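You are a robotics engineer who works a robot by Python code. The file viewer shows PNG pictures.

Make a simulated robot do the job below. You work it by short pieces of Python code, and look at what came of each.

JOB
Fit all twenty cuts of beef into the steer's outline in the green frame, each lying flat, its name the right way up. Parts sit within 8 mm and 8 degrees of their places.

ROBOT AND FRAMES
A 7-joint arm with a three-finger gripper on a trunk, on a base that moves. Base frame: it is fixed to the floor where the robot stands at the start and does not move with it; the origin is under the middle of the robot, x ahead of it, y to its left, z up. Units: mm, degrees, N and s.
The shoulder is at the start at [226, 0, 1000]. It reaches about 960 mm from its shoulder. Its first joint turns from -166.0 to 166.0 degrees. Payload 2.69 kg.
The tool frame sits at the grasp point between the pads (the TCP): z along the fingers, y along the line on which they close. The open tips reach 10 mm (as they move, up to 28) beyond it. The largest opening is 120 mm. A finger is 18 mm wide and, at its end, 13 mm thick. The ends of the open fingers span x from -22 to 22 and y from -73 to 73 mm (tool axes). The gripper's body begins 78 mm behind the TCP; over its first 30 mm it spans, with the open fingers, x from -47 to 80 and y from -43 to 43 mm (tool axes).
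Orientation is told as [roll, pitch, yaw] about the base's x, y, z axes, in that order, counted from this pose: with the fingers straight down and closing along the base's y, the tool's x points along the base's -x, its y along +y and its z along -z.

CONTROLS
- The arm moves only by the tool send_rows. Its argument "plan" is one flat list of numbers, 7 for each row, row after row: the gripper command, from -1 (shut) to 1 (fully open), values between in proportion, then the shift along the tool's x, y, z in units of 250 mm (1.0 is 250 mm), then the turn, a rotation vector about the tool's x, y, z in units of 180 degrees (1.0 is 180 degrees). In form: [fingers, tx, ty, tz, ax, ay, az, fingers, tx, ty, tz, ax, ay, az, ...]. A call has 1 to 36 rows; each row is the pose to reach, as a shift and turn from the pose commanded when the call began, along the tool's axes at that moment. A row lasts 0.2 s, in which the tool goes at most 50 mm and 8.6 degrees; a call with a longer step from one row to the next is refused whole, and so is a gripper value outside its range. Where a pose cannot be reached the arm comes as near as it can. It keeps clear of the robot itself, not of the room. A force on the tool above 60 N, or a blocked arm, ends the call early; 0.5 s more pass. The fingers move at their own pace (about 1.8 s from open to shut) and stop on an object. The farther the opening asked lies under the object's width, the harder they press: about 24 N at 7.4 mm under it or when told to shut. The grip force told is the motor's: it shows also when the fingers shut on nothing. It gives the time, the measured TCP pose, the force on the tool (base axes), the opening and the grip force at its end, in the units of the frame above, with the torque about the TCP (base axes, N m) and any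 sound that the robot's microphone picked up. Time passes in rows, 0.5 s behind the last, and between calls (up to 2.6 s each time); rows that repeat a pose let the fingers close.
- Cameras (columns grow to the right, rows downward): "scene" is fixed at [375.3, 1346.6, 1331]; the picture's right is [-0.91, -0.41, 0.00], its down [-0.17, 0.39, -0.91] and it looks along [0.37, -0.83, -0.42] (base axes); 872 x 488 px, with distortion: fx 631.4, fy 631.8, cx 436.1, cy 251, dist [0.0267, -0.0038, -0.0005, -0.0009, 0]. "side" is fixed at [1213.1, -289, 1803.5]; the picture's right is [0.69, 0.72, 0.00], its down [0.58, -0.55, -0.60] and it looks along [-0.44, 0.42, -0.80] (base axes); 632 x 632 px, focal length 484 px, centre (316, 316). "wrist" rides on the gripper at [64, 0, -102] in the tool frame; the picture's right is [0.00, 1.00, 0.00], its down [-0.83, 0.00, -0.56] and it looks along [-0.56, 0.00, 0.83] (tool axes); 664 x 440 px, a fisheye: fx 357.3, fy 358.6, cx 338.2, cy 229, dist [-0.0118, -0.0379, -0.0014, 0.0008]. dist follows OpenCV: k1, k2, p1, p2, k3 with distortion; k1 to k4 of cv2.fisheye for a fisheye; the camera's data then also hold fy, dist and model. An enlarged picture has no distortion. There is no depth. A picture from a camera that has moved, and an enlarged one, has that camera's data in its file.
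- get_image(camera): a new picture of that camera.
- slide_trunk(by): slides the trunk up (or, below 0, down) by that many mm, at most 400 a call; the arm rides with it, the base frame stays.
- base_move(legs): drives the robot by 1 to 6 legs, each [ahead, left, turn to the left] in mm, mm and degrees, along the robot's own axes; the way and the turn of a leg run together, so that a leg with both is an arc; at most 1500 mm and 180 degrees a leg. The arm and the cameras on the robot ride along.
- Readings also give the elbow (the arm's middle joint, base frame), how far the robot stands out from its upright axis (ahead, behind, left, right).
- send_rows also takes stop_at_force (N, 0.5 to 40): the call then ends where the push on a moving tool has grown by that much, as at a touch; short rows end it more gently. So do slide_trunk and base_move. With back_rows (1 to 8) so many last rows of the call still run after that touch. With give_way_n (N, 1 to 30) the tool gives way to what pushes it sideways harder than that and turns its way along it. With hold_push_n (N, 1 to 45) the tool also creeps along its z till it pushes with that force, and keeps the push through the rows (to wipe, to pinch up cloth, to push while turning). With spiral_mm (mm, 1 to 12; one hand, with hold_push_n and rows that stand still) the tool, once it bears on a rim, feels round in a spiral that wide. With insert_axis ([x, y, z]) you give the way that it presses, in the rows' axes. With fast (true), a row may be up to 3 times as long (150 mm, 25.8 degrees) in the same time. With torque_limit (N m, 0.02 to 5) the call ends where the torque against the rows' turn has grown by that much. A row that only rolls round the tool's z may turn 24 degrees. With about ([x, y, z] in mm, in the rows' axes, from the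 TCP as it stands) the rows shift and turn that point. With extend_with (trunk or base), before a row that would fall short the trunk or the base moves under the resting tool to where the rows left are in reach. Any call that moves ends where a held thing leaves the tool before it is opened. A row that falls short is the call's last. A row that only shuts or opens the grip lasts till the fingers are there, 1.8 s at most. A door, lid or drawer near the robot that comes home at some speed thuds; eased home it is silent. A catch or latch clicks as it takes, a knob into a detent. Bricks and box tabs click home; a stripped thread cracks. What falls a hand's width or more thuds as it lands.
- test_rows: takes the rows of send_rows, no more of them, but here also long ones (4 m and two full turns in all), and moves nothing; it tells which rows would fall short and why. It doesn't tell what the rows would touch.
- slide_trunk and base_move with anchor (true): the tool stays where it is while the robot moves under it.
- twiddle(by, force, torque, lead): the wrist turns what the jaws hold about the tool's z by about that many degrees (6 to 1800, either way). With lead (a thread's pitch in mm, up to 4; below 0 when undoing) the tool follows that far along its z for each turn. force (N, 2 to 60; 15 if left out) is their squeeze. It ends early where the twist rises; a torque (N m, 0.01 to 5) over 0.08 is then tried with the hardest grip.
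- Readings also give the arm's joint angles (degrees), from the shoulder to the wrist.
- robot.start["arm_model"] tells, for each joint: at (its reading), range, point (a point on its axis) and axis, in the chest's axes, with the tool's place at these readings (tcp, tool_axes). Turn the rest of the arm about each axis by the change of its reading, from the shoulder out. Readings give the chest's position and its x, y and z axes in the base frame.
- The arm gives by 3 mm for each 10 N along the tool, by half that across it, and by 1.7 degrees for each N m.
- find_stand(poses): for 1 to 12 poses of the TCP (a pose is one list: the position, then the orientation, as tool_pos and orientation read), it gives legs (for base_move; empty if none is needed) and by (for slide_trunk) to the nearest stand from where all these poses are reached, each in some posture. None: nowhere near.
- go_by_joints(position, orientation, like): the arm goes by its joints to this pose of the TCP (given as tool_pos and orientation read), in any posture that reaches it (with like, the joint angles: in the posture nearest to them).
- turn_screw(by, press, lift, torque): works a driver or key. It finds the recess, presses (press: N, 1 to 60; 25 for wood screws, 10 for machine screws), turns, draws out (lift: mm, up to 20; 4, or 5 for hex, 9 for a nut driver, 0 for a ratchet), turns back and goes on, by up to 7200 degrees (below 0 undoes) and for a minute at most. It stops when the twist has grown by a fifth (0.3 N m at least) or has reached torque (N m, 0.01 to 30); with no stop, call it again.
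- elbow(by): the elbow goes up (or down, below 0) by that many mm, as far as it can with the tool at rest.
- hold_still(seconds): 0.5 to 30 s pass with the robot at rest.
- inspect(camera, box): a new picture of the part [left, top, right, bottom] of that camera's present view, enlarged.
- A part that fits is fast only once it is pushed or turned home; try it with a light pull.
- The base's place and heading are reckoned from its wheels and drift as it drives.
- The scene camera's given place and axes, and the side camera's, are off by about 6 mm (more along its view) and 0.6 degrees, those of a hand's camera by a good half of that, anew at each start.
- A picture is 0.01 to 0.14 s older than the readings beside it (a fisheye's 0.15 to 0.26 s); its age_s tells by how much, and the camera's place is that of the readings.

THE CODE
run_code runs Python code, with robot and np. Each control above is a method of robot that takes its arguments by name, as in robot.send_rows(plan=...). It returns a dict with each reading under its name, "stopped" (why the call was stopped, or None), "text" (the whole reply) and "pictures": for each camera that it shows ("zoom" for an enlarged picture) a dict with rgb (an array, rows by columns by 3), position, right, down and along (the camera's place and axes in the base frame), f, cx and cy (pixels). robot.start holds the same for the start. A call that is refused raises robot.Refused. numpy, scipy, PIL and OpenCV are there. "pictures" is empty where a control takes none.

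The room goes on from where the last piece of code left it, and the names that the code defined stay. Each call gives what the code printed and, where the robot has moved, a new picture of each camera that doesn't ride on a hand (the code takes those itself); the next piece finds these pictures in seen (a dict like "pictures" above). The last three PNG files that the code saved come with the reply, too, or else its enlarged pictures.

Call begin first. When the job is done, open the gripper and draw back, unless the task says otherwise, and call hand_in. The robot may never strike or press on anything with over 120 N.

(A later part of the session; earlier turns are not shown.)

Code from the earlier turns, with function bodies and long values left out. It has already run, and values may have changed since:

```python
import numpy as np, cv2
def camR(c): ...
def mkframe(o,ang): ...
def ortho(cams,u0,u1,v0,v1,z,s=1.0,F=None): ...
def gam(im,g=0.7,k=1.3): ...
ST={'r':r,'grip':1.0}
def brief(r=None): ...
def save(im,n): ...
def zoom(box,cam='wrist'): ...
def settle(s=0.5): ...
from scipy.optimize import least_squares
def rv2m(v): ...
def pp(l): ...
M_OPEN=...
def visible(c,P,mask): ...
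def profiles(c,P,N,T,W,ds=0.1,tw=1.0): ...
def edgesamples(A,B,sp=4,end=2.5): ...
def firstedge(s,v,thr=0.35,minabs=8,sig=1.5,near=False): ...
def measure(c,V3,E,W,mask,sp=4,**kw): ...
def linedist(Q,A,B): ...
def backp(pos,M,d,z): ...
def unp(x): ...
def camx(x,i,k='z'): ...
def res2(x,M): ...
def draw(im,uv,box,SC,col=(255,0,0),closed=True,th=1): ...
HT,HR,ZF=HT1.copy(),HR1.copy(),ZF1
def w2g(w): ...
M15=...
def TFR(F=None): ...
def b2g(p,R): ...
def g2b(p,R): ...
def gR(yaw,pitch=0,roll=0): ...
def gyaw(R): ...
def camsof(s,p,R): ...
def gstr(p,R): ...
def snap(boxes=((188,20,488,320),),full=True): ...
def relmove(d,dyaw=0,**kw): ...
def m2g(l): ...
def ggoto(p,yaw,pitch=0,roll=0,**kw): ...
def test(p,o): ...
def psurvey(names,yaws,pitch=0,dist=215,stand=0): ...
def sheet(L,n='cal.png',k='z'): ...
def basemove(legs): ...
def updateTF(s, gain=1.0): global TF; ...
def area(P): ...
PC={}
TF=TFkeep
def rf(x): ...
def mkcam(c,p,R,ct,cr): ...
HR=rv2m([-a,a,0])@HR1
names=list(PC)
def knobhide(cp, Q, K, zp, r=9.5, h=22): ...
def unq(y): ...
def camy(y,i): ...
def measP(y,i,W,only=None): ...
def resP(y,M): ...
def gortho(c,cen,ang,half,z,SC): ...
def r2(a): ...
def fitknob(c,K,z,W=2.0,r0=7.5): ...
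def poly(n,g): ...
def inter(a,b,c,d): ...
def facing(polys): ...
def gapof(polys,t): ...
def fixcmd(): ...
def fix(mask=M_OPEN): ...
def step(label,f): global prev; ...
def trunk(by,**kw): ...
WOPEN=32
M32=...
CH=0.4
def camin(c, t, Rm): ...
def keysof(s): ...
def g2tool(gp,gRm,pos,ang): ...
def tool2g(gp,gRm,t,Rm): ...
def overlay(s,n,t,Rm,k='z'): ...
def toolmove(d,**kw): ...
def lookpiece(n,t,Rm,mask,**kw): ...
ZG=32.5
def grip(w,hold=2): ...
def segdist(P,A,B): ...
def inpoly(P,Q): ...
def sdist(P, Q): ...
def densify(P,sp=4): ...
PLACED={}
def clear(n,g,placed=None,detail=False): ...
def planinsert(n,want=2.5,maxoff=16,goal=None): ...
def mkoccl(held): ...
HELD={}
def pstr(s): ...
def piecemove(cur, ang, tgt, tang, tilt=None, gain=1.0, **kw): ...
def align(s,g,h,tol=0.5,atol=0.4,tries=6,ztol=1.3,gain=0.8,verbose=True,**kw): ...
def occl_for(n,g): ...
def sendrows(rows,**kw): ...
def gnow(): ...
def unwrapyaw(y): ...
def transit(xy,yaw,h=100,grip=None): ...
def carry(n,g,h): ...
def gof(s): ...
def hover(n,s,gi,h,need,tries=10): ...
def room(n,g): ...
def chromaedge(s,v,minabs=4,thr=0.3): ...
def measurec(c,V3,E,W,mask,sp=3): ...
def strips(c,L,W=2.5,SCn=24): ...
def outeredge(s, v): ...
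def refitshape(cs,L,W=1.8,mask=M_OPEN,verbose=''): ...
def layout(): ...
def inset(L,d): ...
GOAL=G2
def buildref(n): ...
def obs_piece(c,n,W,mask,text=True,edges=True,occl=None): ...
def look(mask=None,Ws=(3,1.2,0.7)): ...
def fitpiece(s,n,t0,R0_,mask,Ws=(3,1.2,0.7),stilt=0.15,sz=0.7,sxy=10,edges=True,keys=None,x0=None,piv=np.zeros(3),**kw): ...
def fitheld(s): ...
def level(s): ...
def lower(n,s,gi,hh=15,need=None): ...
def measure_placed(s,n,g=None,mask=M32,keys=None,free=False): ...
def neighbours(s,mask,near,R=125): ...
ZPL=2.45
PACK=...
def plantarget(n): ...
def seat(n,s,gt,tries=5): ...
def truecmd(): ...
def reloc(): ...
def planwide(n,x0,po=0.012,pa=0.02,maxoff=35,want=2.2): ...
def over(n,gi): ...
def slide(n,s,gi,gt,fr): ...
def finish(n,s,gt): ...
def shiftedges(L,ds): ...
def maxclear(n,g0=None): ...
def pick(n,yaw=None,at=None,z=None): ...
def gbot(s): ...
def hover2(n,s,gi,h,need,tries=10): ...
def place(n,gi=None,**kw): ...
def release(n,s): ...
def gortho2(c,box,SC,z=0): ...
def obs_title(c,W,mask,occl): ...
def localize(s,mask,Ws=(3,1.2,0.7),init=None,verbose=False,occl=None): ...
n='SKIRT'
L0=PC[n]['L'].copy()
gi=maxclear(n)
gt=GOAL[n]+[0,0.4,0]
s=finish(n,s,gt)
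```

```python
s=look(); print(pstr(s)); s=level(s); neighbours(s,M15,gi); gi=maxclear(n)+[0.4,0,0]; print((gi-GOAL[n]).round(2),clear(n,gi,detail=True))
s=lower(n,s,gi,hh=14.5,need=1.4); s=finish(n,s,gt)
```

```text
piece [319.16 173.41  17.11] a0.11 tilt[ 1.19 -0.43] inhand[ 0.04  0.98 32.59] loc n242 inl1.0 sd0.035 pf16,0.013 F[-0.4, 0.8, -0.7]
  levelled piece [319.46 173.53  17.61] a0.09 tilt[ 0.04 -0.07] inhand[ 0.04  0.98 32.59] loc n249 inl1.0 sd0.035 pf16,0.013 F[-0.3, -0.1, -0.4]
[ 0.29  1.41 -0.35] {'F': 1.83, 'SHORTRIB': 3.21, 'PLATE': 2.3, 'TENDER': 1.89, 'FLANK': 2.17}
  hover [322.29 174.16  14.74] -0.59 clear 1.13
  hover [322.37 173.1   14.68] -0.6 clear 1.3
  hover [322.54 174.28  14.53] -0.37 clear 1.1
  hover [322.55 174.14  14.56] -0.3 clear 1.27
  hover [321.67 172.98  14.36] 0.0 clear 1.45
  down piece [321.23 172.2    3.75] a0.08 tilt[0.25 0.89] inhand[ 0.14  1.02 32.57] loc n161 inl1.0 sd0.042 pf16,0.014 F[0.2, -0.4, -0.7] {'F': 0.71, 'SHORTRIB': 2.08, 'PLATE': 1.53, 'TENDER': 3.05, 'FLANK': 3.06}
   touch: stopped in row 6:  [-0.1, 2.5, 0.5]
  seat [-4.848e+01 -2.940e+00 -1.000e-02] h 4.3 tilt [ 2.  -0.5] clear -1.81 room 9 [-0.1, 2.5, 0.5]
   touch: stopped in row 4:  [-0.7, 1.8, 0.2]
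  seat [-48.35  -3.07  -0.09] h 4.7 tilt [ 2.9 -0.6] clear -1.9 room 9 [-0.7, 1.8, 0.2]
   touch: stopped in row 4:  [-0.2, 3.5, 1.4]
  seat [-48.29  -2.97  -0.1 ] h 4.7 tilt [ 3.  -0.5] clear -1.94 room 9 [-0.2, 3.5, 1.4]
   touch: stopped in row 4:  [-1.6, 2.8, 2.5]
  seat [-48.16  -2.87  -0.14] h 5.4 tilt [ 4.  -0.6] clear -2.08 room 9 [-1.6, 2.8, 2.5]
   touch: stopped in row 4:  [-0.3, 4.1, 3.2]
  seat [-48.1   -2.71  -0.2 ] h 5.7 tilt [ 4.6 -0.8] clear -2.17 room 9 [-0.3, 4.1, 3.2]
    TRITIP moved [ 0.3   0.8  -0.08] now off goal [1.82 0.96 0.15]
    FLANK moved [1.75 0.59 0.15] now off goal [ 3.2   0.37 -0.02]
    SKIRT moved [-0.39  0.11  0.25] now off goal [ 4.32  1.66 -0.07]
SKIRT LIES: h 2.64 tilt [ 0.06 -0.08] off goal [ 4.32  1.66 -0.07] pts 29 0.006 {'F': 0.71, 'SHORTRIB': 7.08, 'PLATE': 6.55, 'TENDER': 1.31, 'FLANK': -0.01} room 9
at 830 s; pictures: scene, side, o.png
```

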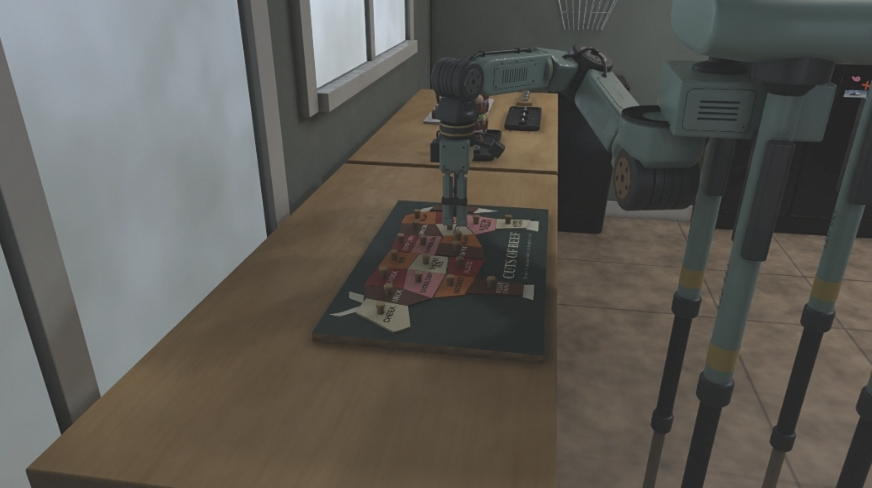

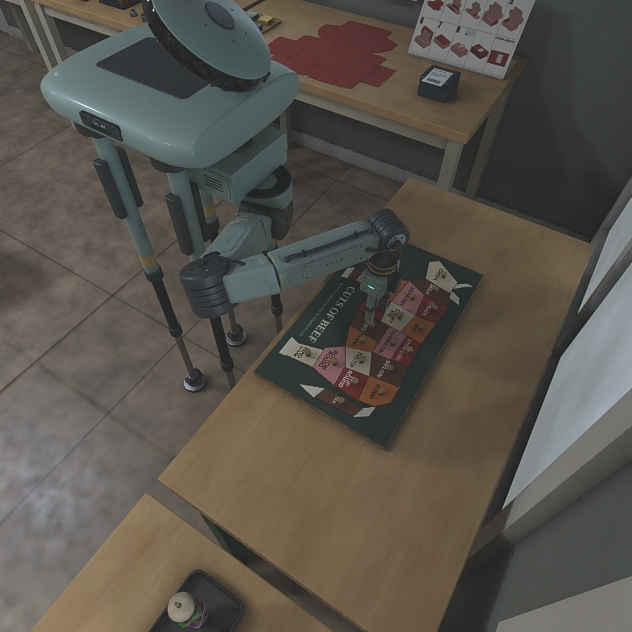

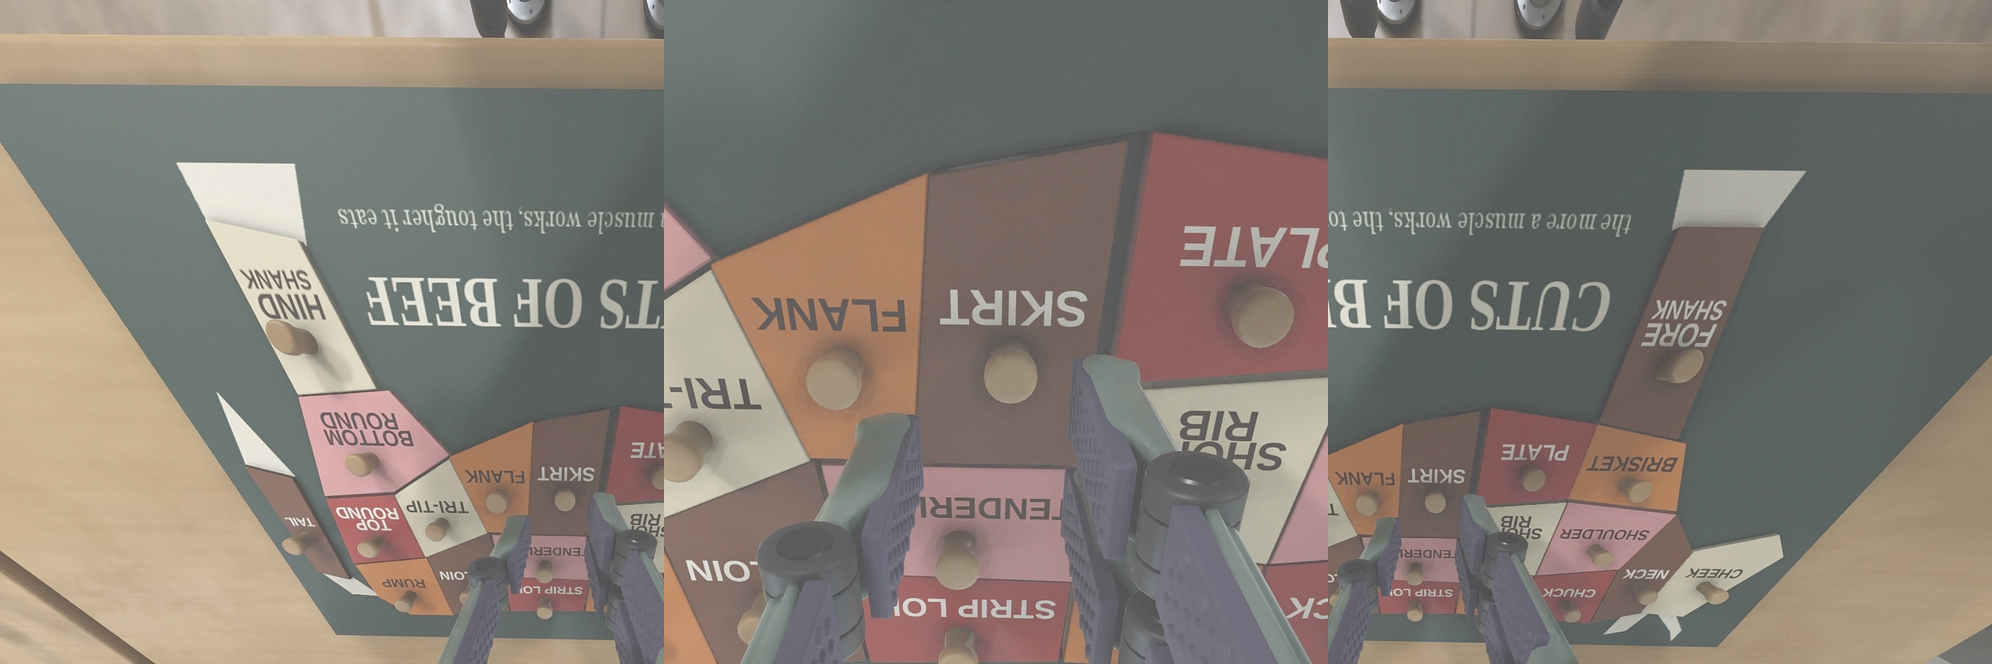

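```python
def nudge(n,target):
    g=PLACED[n]; transit(g[:2],g[2],h=90,grip=w2g(WOPEN)); ggoto([*g[:2],ZPL+62],g[2],step=20,hold=3)
    s=look(); updateTF(s,0.5); t0,R0_=g2tool(s['gp'],s['gR'],[*g[:2],ZPL],g[2])
    t,Rm,info=fitpiece(s,n,t0,R0_,M32,sz=0.15,stilt=0.1,edges=False,keys=['z']); assert info['np']>=10 and info['pt']<0.05
    d=t-[0,0.5,ZG]; toolmove(d,step=12,hold=3,stop_at_force=4); t=t-d
    for it in range(6):
        s,t,Rm,info=lookpiece(n,t,Rm,M32,sz=2,stilt=0.1,edges=False,Ws=(4,1.2,0.7))
        if abs(t[0])<0.8 and abs(t[1]-0.6)<0.9 and abs(t[2]-ZG)<1.5: break
        d=(t-[0,0.6,ZG])*[0.7,0.7,0.7*(abs(t[2]-ZG)>1)]; toolmove(d,hold=3); t=t-d
    assert np.hypot(t[0],t[1])<2.2
    grip(9); s,t1,Rm1,info=lookpiece(n,t,Rm,M15,sz=0.08,stilt=0.1,edges=False); assert 12<ST['r']['width']<15.5
    HELD.update(n=n,t=t1,R=Rm1,t0=t1,R0=Rm1,x=None,yaw=0); del PLACED[n]
    s=look(); print(' gripped',pstr(s))
    for it in range(4):
        e=target[:2]-s['pos'][:2]; assert np.linalg.norm(e)<7
        if np.linalg.norm(e)<0.7: break
        piecemove(s['pos'],s['ang'],[*target[:2],ZPL+0.8 if it==0 else s['pos'][2]],s['ang'],gain=0.9,step=1.5,hold=3,stop_at_force=4)
        s=look(); print('  slid',(gof(s)-GOAL[n]).round(2),'h',s['pos'][2].round(1),s['tilt'].round(1),ST['r']['ft_force'])
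    return release(n,s)
s=nudge('SKIRT',GOAL['SKIRT']+[-0.2,0.5,0])
s=nudge('FLANK',GOAL['FLANK']+[0.7,0.4,0])
save(np.hstack([gam(s[k]['rgb']) for k in ('z1','z','z2')]),'o.png')
```

```text
gripped piece [325.78 173.61   2.75] a0.43 tilt[-0.06  0.55] inhand[ 0.19  0.69 32.48] loc n164 inl1.0 sd0.041 pf18,0.016 F[-0.3, 0.3, 0.1]
  slid [-0.16 -0.09  0.52] h 3.0 [0.  0.5] [-0.5, -0.2, 0.8]
SKIRT LIES: h 2.68 tilt [ 0.03 -0.08] off goal [-0.09  0.08  0.46] pts 29 0.008 {'F': 0.35, 'SHORTRIB': 2.38, 'PLATE': 2.11, 'TENDER': 2.75, 'FLANK': 3.85} room 9
 gripped piece [376.53 176.7    2.46] a0.19 tilt[ 0.32 -0.23] inhand[-0.16  0.66 33.16] loc n197 inl1.0 sd0.044 pf20,0.012 F[0.6, 0.0, -0.1]
  slid [1.91 0.28 0.23] h 2.4 [ 0.3 -0.4] [-0.4, 0.0, -0.7]
  slid [0.34 0.24 0.28] h 2.4 [ 0.4 -0.5] [0.1, -0.7, 0.5]
    TOP moved [ 0.19  0.56 -0.26] now off goal [0.81 0.5  0.18]
    SIRLOIN moved [ 0.16  0.6  -0.26] now off goal [ 0.85 -0.44 -0.2 ]
FLANK LIES: h 2.54 tilt [-0.03 -0.15] off goal [0.36 0.18 0.07] pts 34 0.007 {'F': 0.55, 'BOTTOM': 1.63, 'TRITIP': 2.45, 'SIRLOIN': 1.28, 'TENDER': 2.31, 'SKIRT': 1.16} room 9
at 852 s; pictures: scene, side, o.png
```

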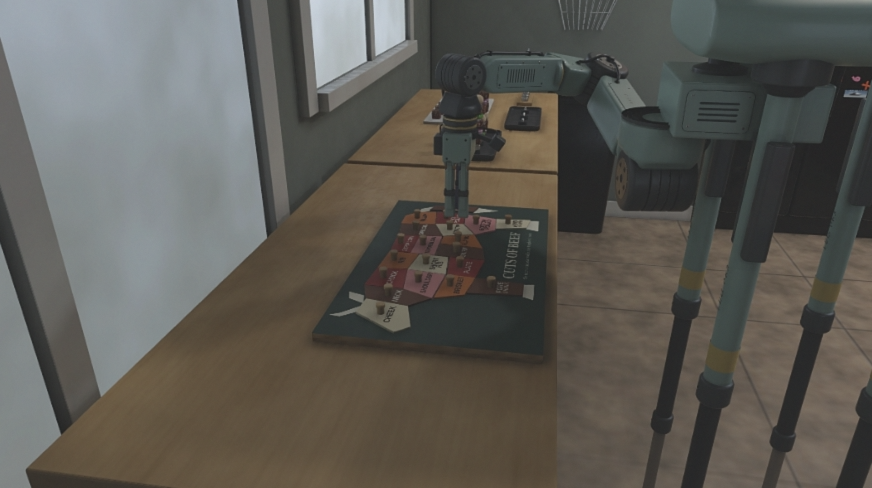

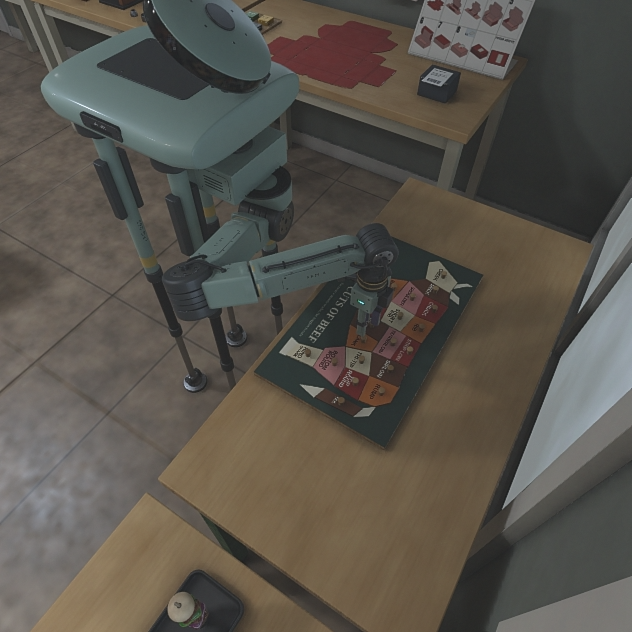

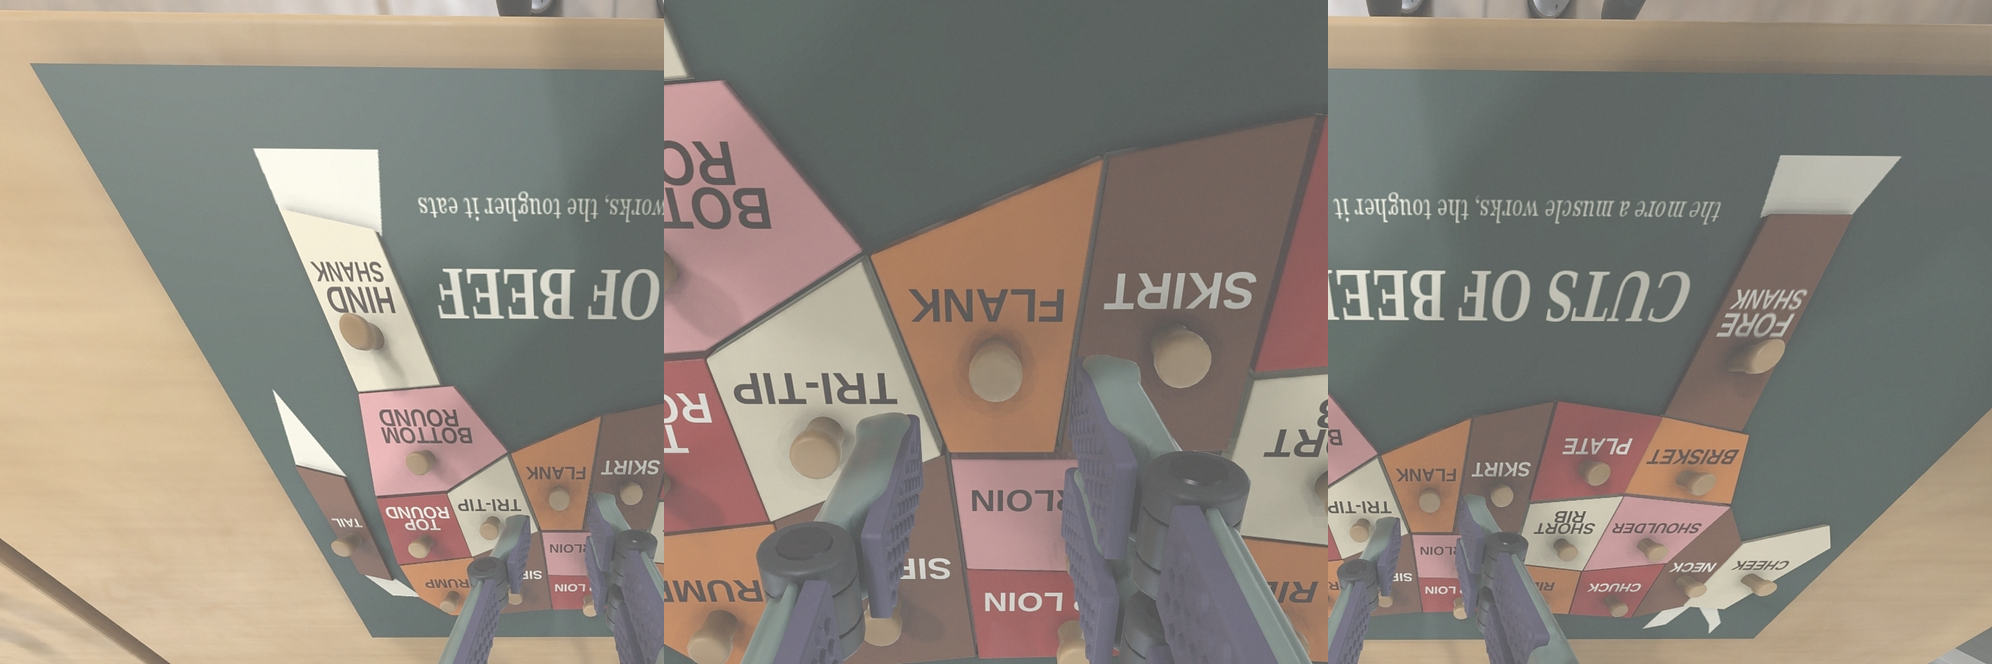

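```python
FIN=[]
gp,y0=gnow(); ggoto([gp[0],gp[1],120],y0,grip=1.0,hold=2)
for (u,v,y) in [(480,150,0),(500,270,0),(350,260,0),(210,260,0),(100,280,0),(190,150,0),(160,130,100),(90,250,100),(200,230,170),(340,220,170),(480,230,170),(480,110,170),(480,180,90)]:
    tt=test(*g2b([u,v,120],gR(y)))
    if 'every row' not in tt: print('skip',u,v,y,tt[:100]); continue
    ggoto([u,v,120],y,hold=3); s=look(mask=M_OPEN); FIN.append(s); assert s['info']['inl']>0.9
res={}
for m in names:
    g=PLACED[m]; x=np.zeros(6)
    for W in (3,1.0):
        O=[]
        for s in FIN:
            c=mkcam(s['z'],s['gp'],s['gR'],HT,HR); cl=camin(c,np.r_[g[:2],ZPL]+x[:3],rv2m(x[3:])@rv2m([0,0,g[2]]))
            if np.linalg.norm(cl['position'][:2])>190: continue
            po=obs_piece(cl,m,W,M_OPEN,True,False)[1]
            if len(po)>=4: O.append((c,po))
        def f(x):
            out=[]
            for c,po in O:
                cl=camin(c,np.r_[g[:2],ZPL]+x[:3],rv2m(x[3:])@rv2m([0,0,g[2]])); out.append(((backp(cl['position'],camR(cl),po[:,2:],CH)[:,:2]-po[:,:2])/0.08).ravel())
            return np.r_[np.concatenate(out),x/10]
        sol=least_squares(f,x,loss='soft_l1'); x=sol.x
    off=np.r_[g[:2]+x[:2],g[2]+x[5]]-GOAL[m]; res[m]=off
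    print(f"{m:9s} views {len(O)} off {np.hypot(*off[:2]):.1f} mm {off[2]:+.1f} deg  top h {ZPL+x[2]:.2f} tilt {x[3]:+.1f} {x[4]:+.1f} resid {np.median(abs(sol.fun))*0.08:.3f}")
# draw back
ggoto([470,150,200],0,hold=0); ggoto([530,70,205],0,hold=2); print(brief())
```

```text
SHOULDER  views 6 off 1.7 mm +0.1 deg  top h 2.69 tilt -0.2 -0.0 resid 0.045
SKIRT     views 1 off 0.2 mm +0.6 deg  top h 2.78 tilt -0.1 -0.2 resid 0.006
PLATE     views 4 off 1.3 mm -0.0 deg  top h 2.84 tilt +0.2 +0.0 resid 0.035
TAIL      views 4 off 0.2 mm -0.3 deg  top h 2.66 tilt +0.1 +0.1 resid 0.026
BOTTOM    views 4 off 0.8 mm -0.1 deg  top h 2.66 tilt -0.0 -0.0 resid 0.033
FORE      views 2 off 0.4 mm +0.1 deg  top h 2.52 tilt +0.0 +0.0 resid 0.016
BRISKET   views 3 off 0.5 mm +0.1 deg  top h 2.78 tilt +0.0 +0.0 resid 0.037
TRITIP    views 7 off 1.7 mm -0.0 deg  top h 2.76 tilt -0.0 -0.2 resid 0.056
STRIP     views 3 off 0.6 mm -0.0 deg  top h 2.48 tilt -0.3 +0.1 resid 0.041
TENDER    views 4 off 1.8 mm -0.4 deg  top h 2.66 tilt +0.1 -0.1 resid 0.058
TOP       views 5 off 0.7 mm +0.1 deg  top h 2.59 tilt -0.2 +0.0 resid 0.037
RUMP      views 3 off 0.6 mm +0.2 deg  top h 2.75 tilt +0.0 +0.0 resid 0.032
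SIRLOIN   views 5 off 1.0 mm -0.1 deg  top h 2.76 tilt +0.0 -0.1 resid 0.049
NECK      views 5 off 0.6 mm +0.1 deg  top h 2.66 tilt -0.2 -0.0 resid 0.031
SHORTRIB  views 5 off 2.0 mm -0.2 deg  top h 2.75 tilt +0.0 +0.1 resid 0.041
HIND      views 2 off 0.7 mm -0.3 deg  top h 2.59 tilt +0.0 +0.5 resid 0.015
CHUCK     views 3 off 0.5 mm +0.0 deg  top h 2.71 tilt +0.0 +0.1 resid 0.021
CHEEK     views 2 off 0.6 mm +0.1 deg  top h 2.68 tilt +0.1 -0.6 resid 0.031
FLANK     views 5 off 0.3 mm +0.1 deg  top h 2.73 tilt -0.0 +0.0 resid 0.026
RIB       views 4 off 0.7 mm +0.2 deg  top h 2.57 tilt -0.2 +0.1 resid 0.015
t=890.1 pos=[742.2, 91.9, 1019.2] o=[0.0, 0.0, 14.3] F=[0.5, -0.1, 0.6] w=119.8 gf=0.1 q=[110.5, 108.1, -57.1, 119.4, 123.2, -107.2, 18.4] elb=[439.3, -64.6, 1129.0] stop=None
at 890 s; pictures: scene, side, 1617_zoom.png, 1618_zoom.png, 1619_zoom.png
```

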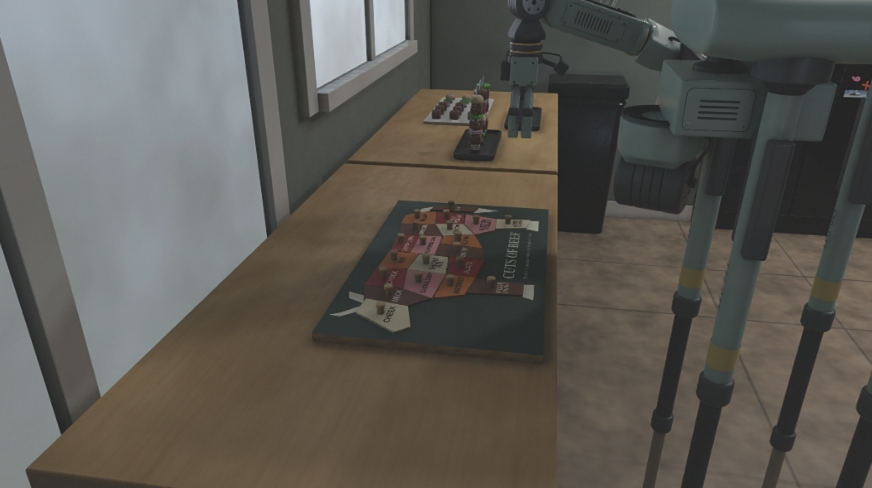

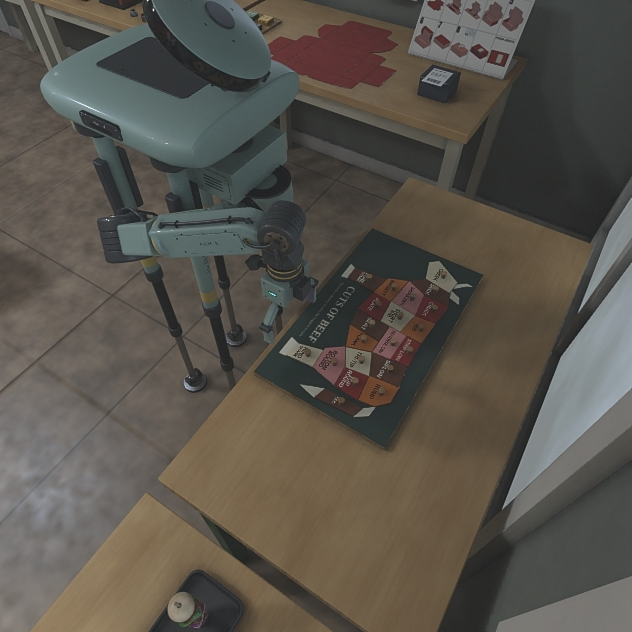

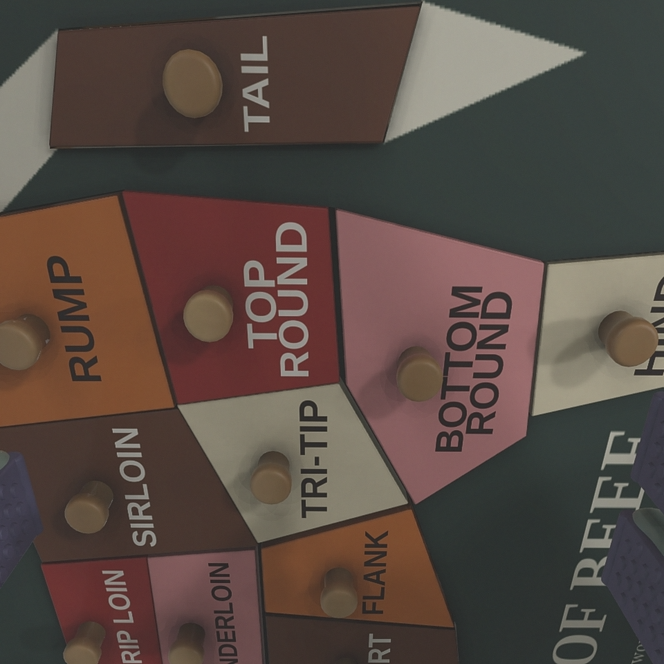

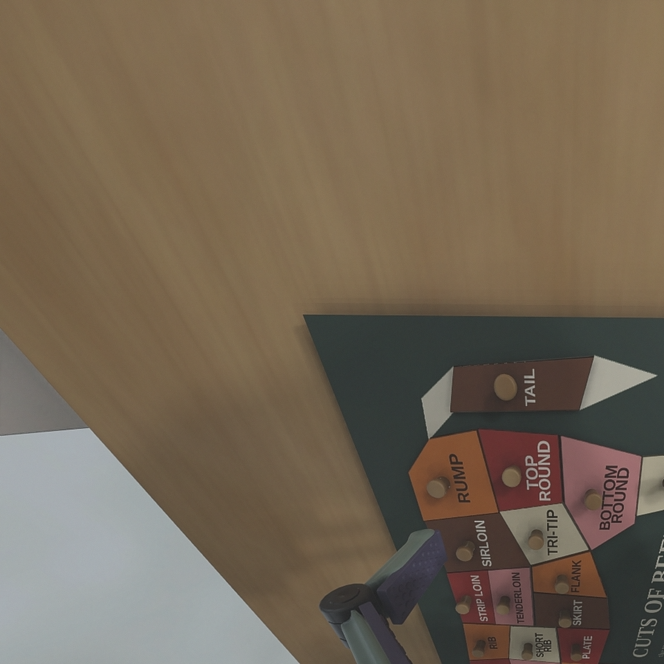

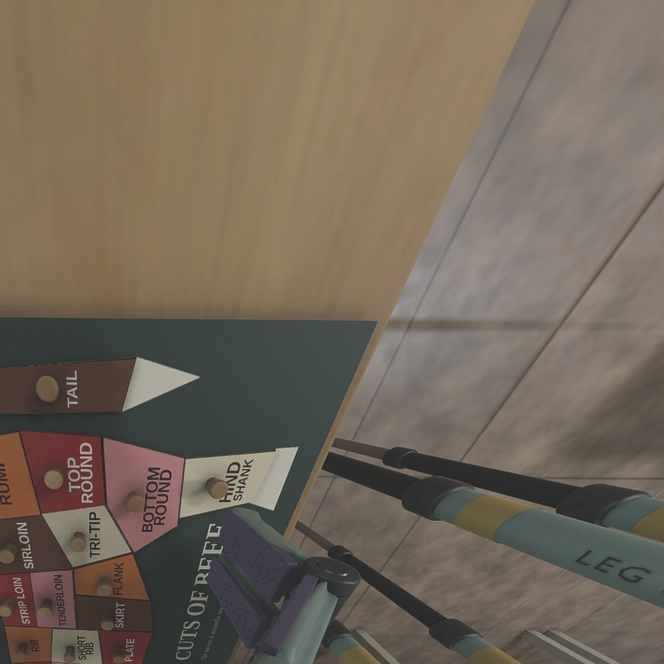

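```python
basemove([[-150,0,0]]); settle(1)
tl=[zoom([x,y,x+130,y+130],'side') for x,y in [(350,220),(365,260),(290,290),(330,320),(245,310),(290,330)]]
TFk=TF; TF=mkframe([547,584.5,0],np.radians(13.8)); save(gam(ortho(tl,-15,610,-15,365,804,2.4),0.8),'final.png'); TF=TFk
save(gam(zoom([310,190,560,345],'scene')['rgb']),'z1.png')
d=np.abs(zoom([240,210,500,470],'side')['rgb'].astype(int)); print(brief())
```

```text
base [231.7, 217.1, 13.2] -> [88.8, 184.7, 13.7] None (array([-5. , -5.4,  0.9]), array([ 0. ,  0. , -0.3]))
t=892.7 pos=[594.0, 58.5, 1020.2] o=[-0.1, 0.0, 14.4] F=[-0.4, -0.4, 0.3] w=119.8 gf=0.1 q=[110.5, 108.1, -57.1, 119.4, 123.2, -107.2, 18.4] elb=[295.4, -101.9, 1129.1] stop=None
at 893 s; pictures: scene, side, final.png, z1.png
```

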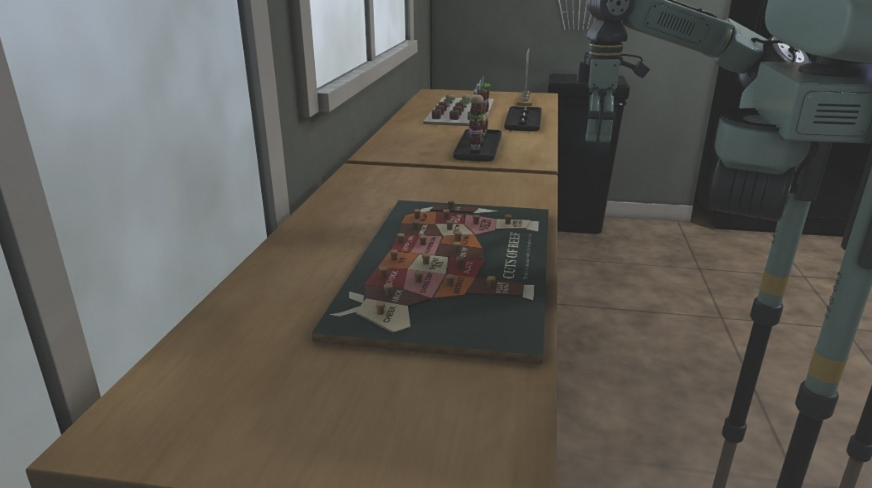

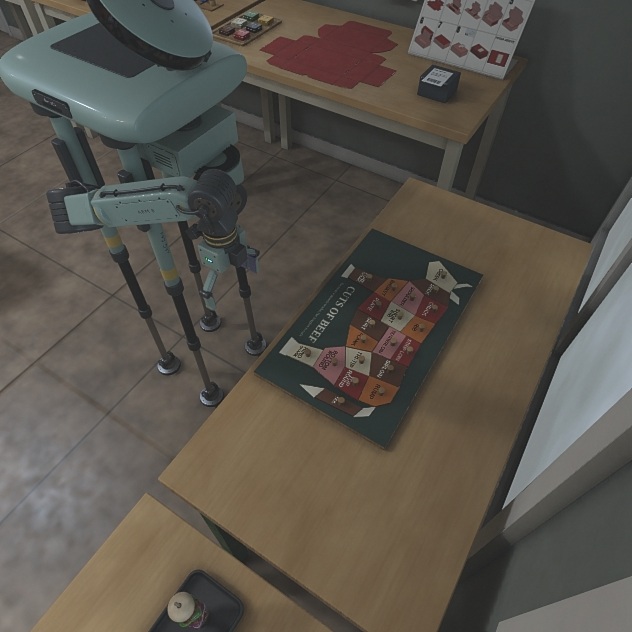

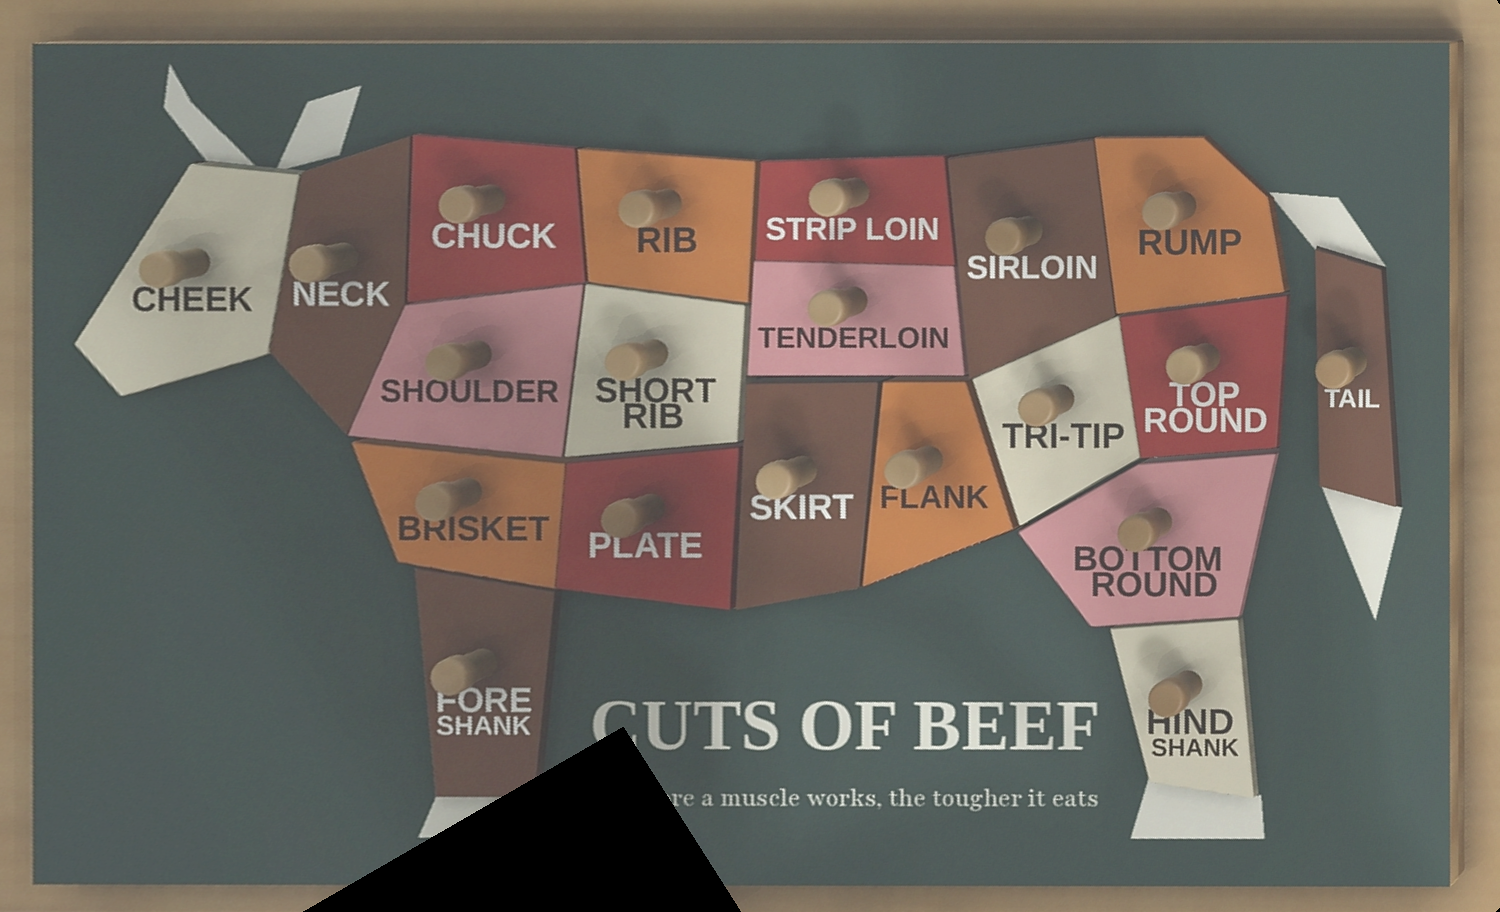

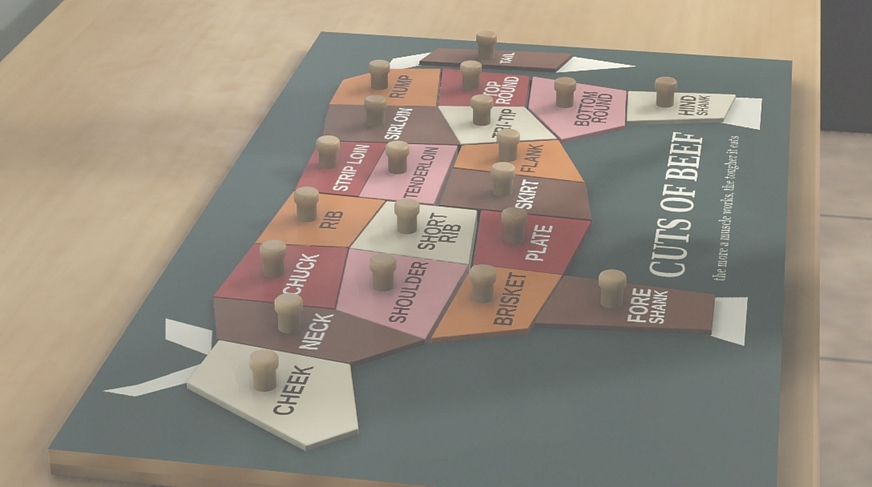

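Request:
hand_in()

```text
Handed in.
```

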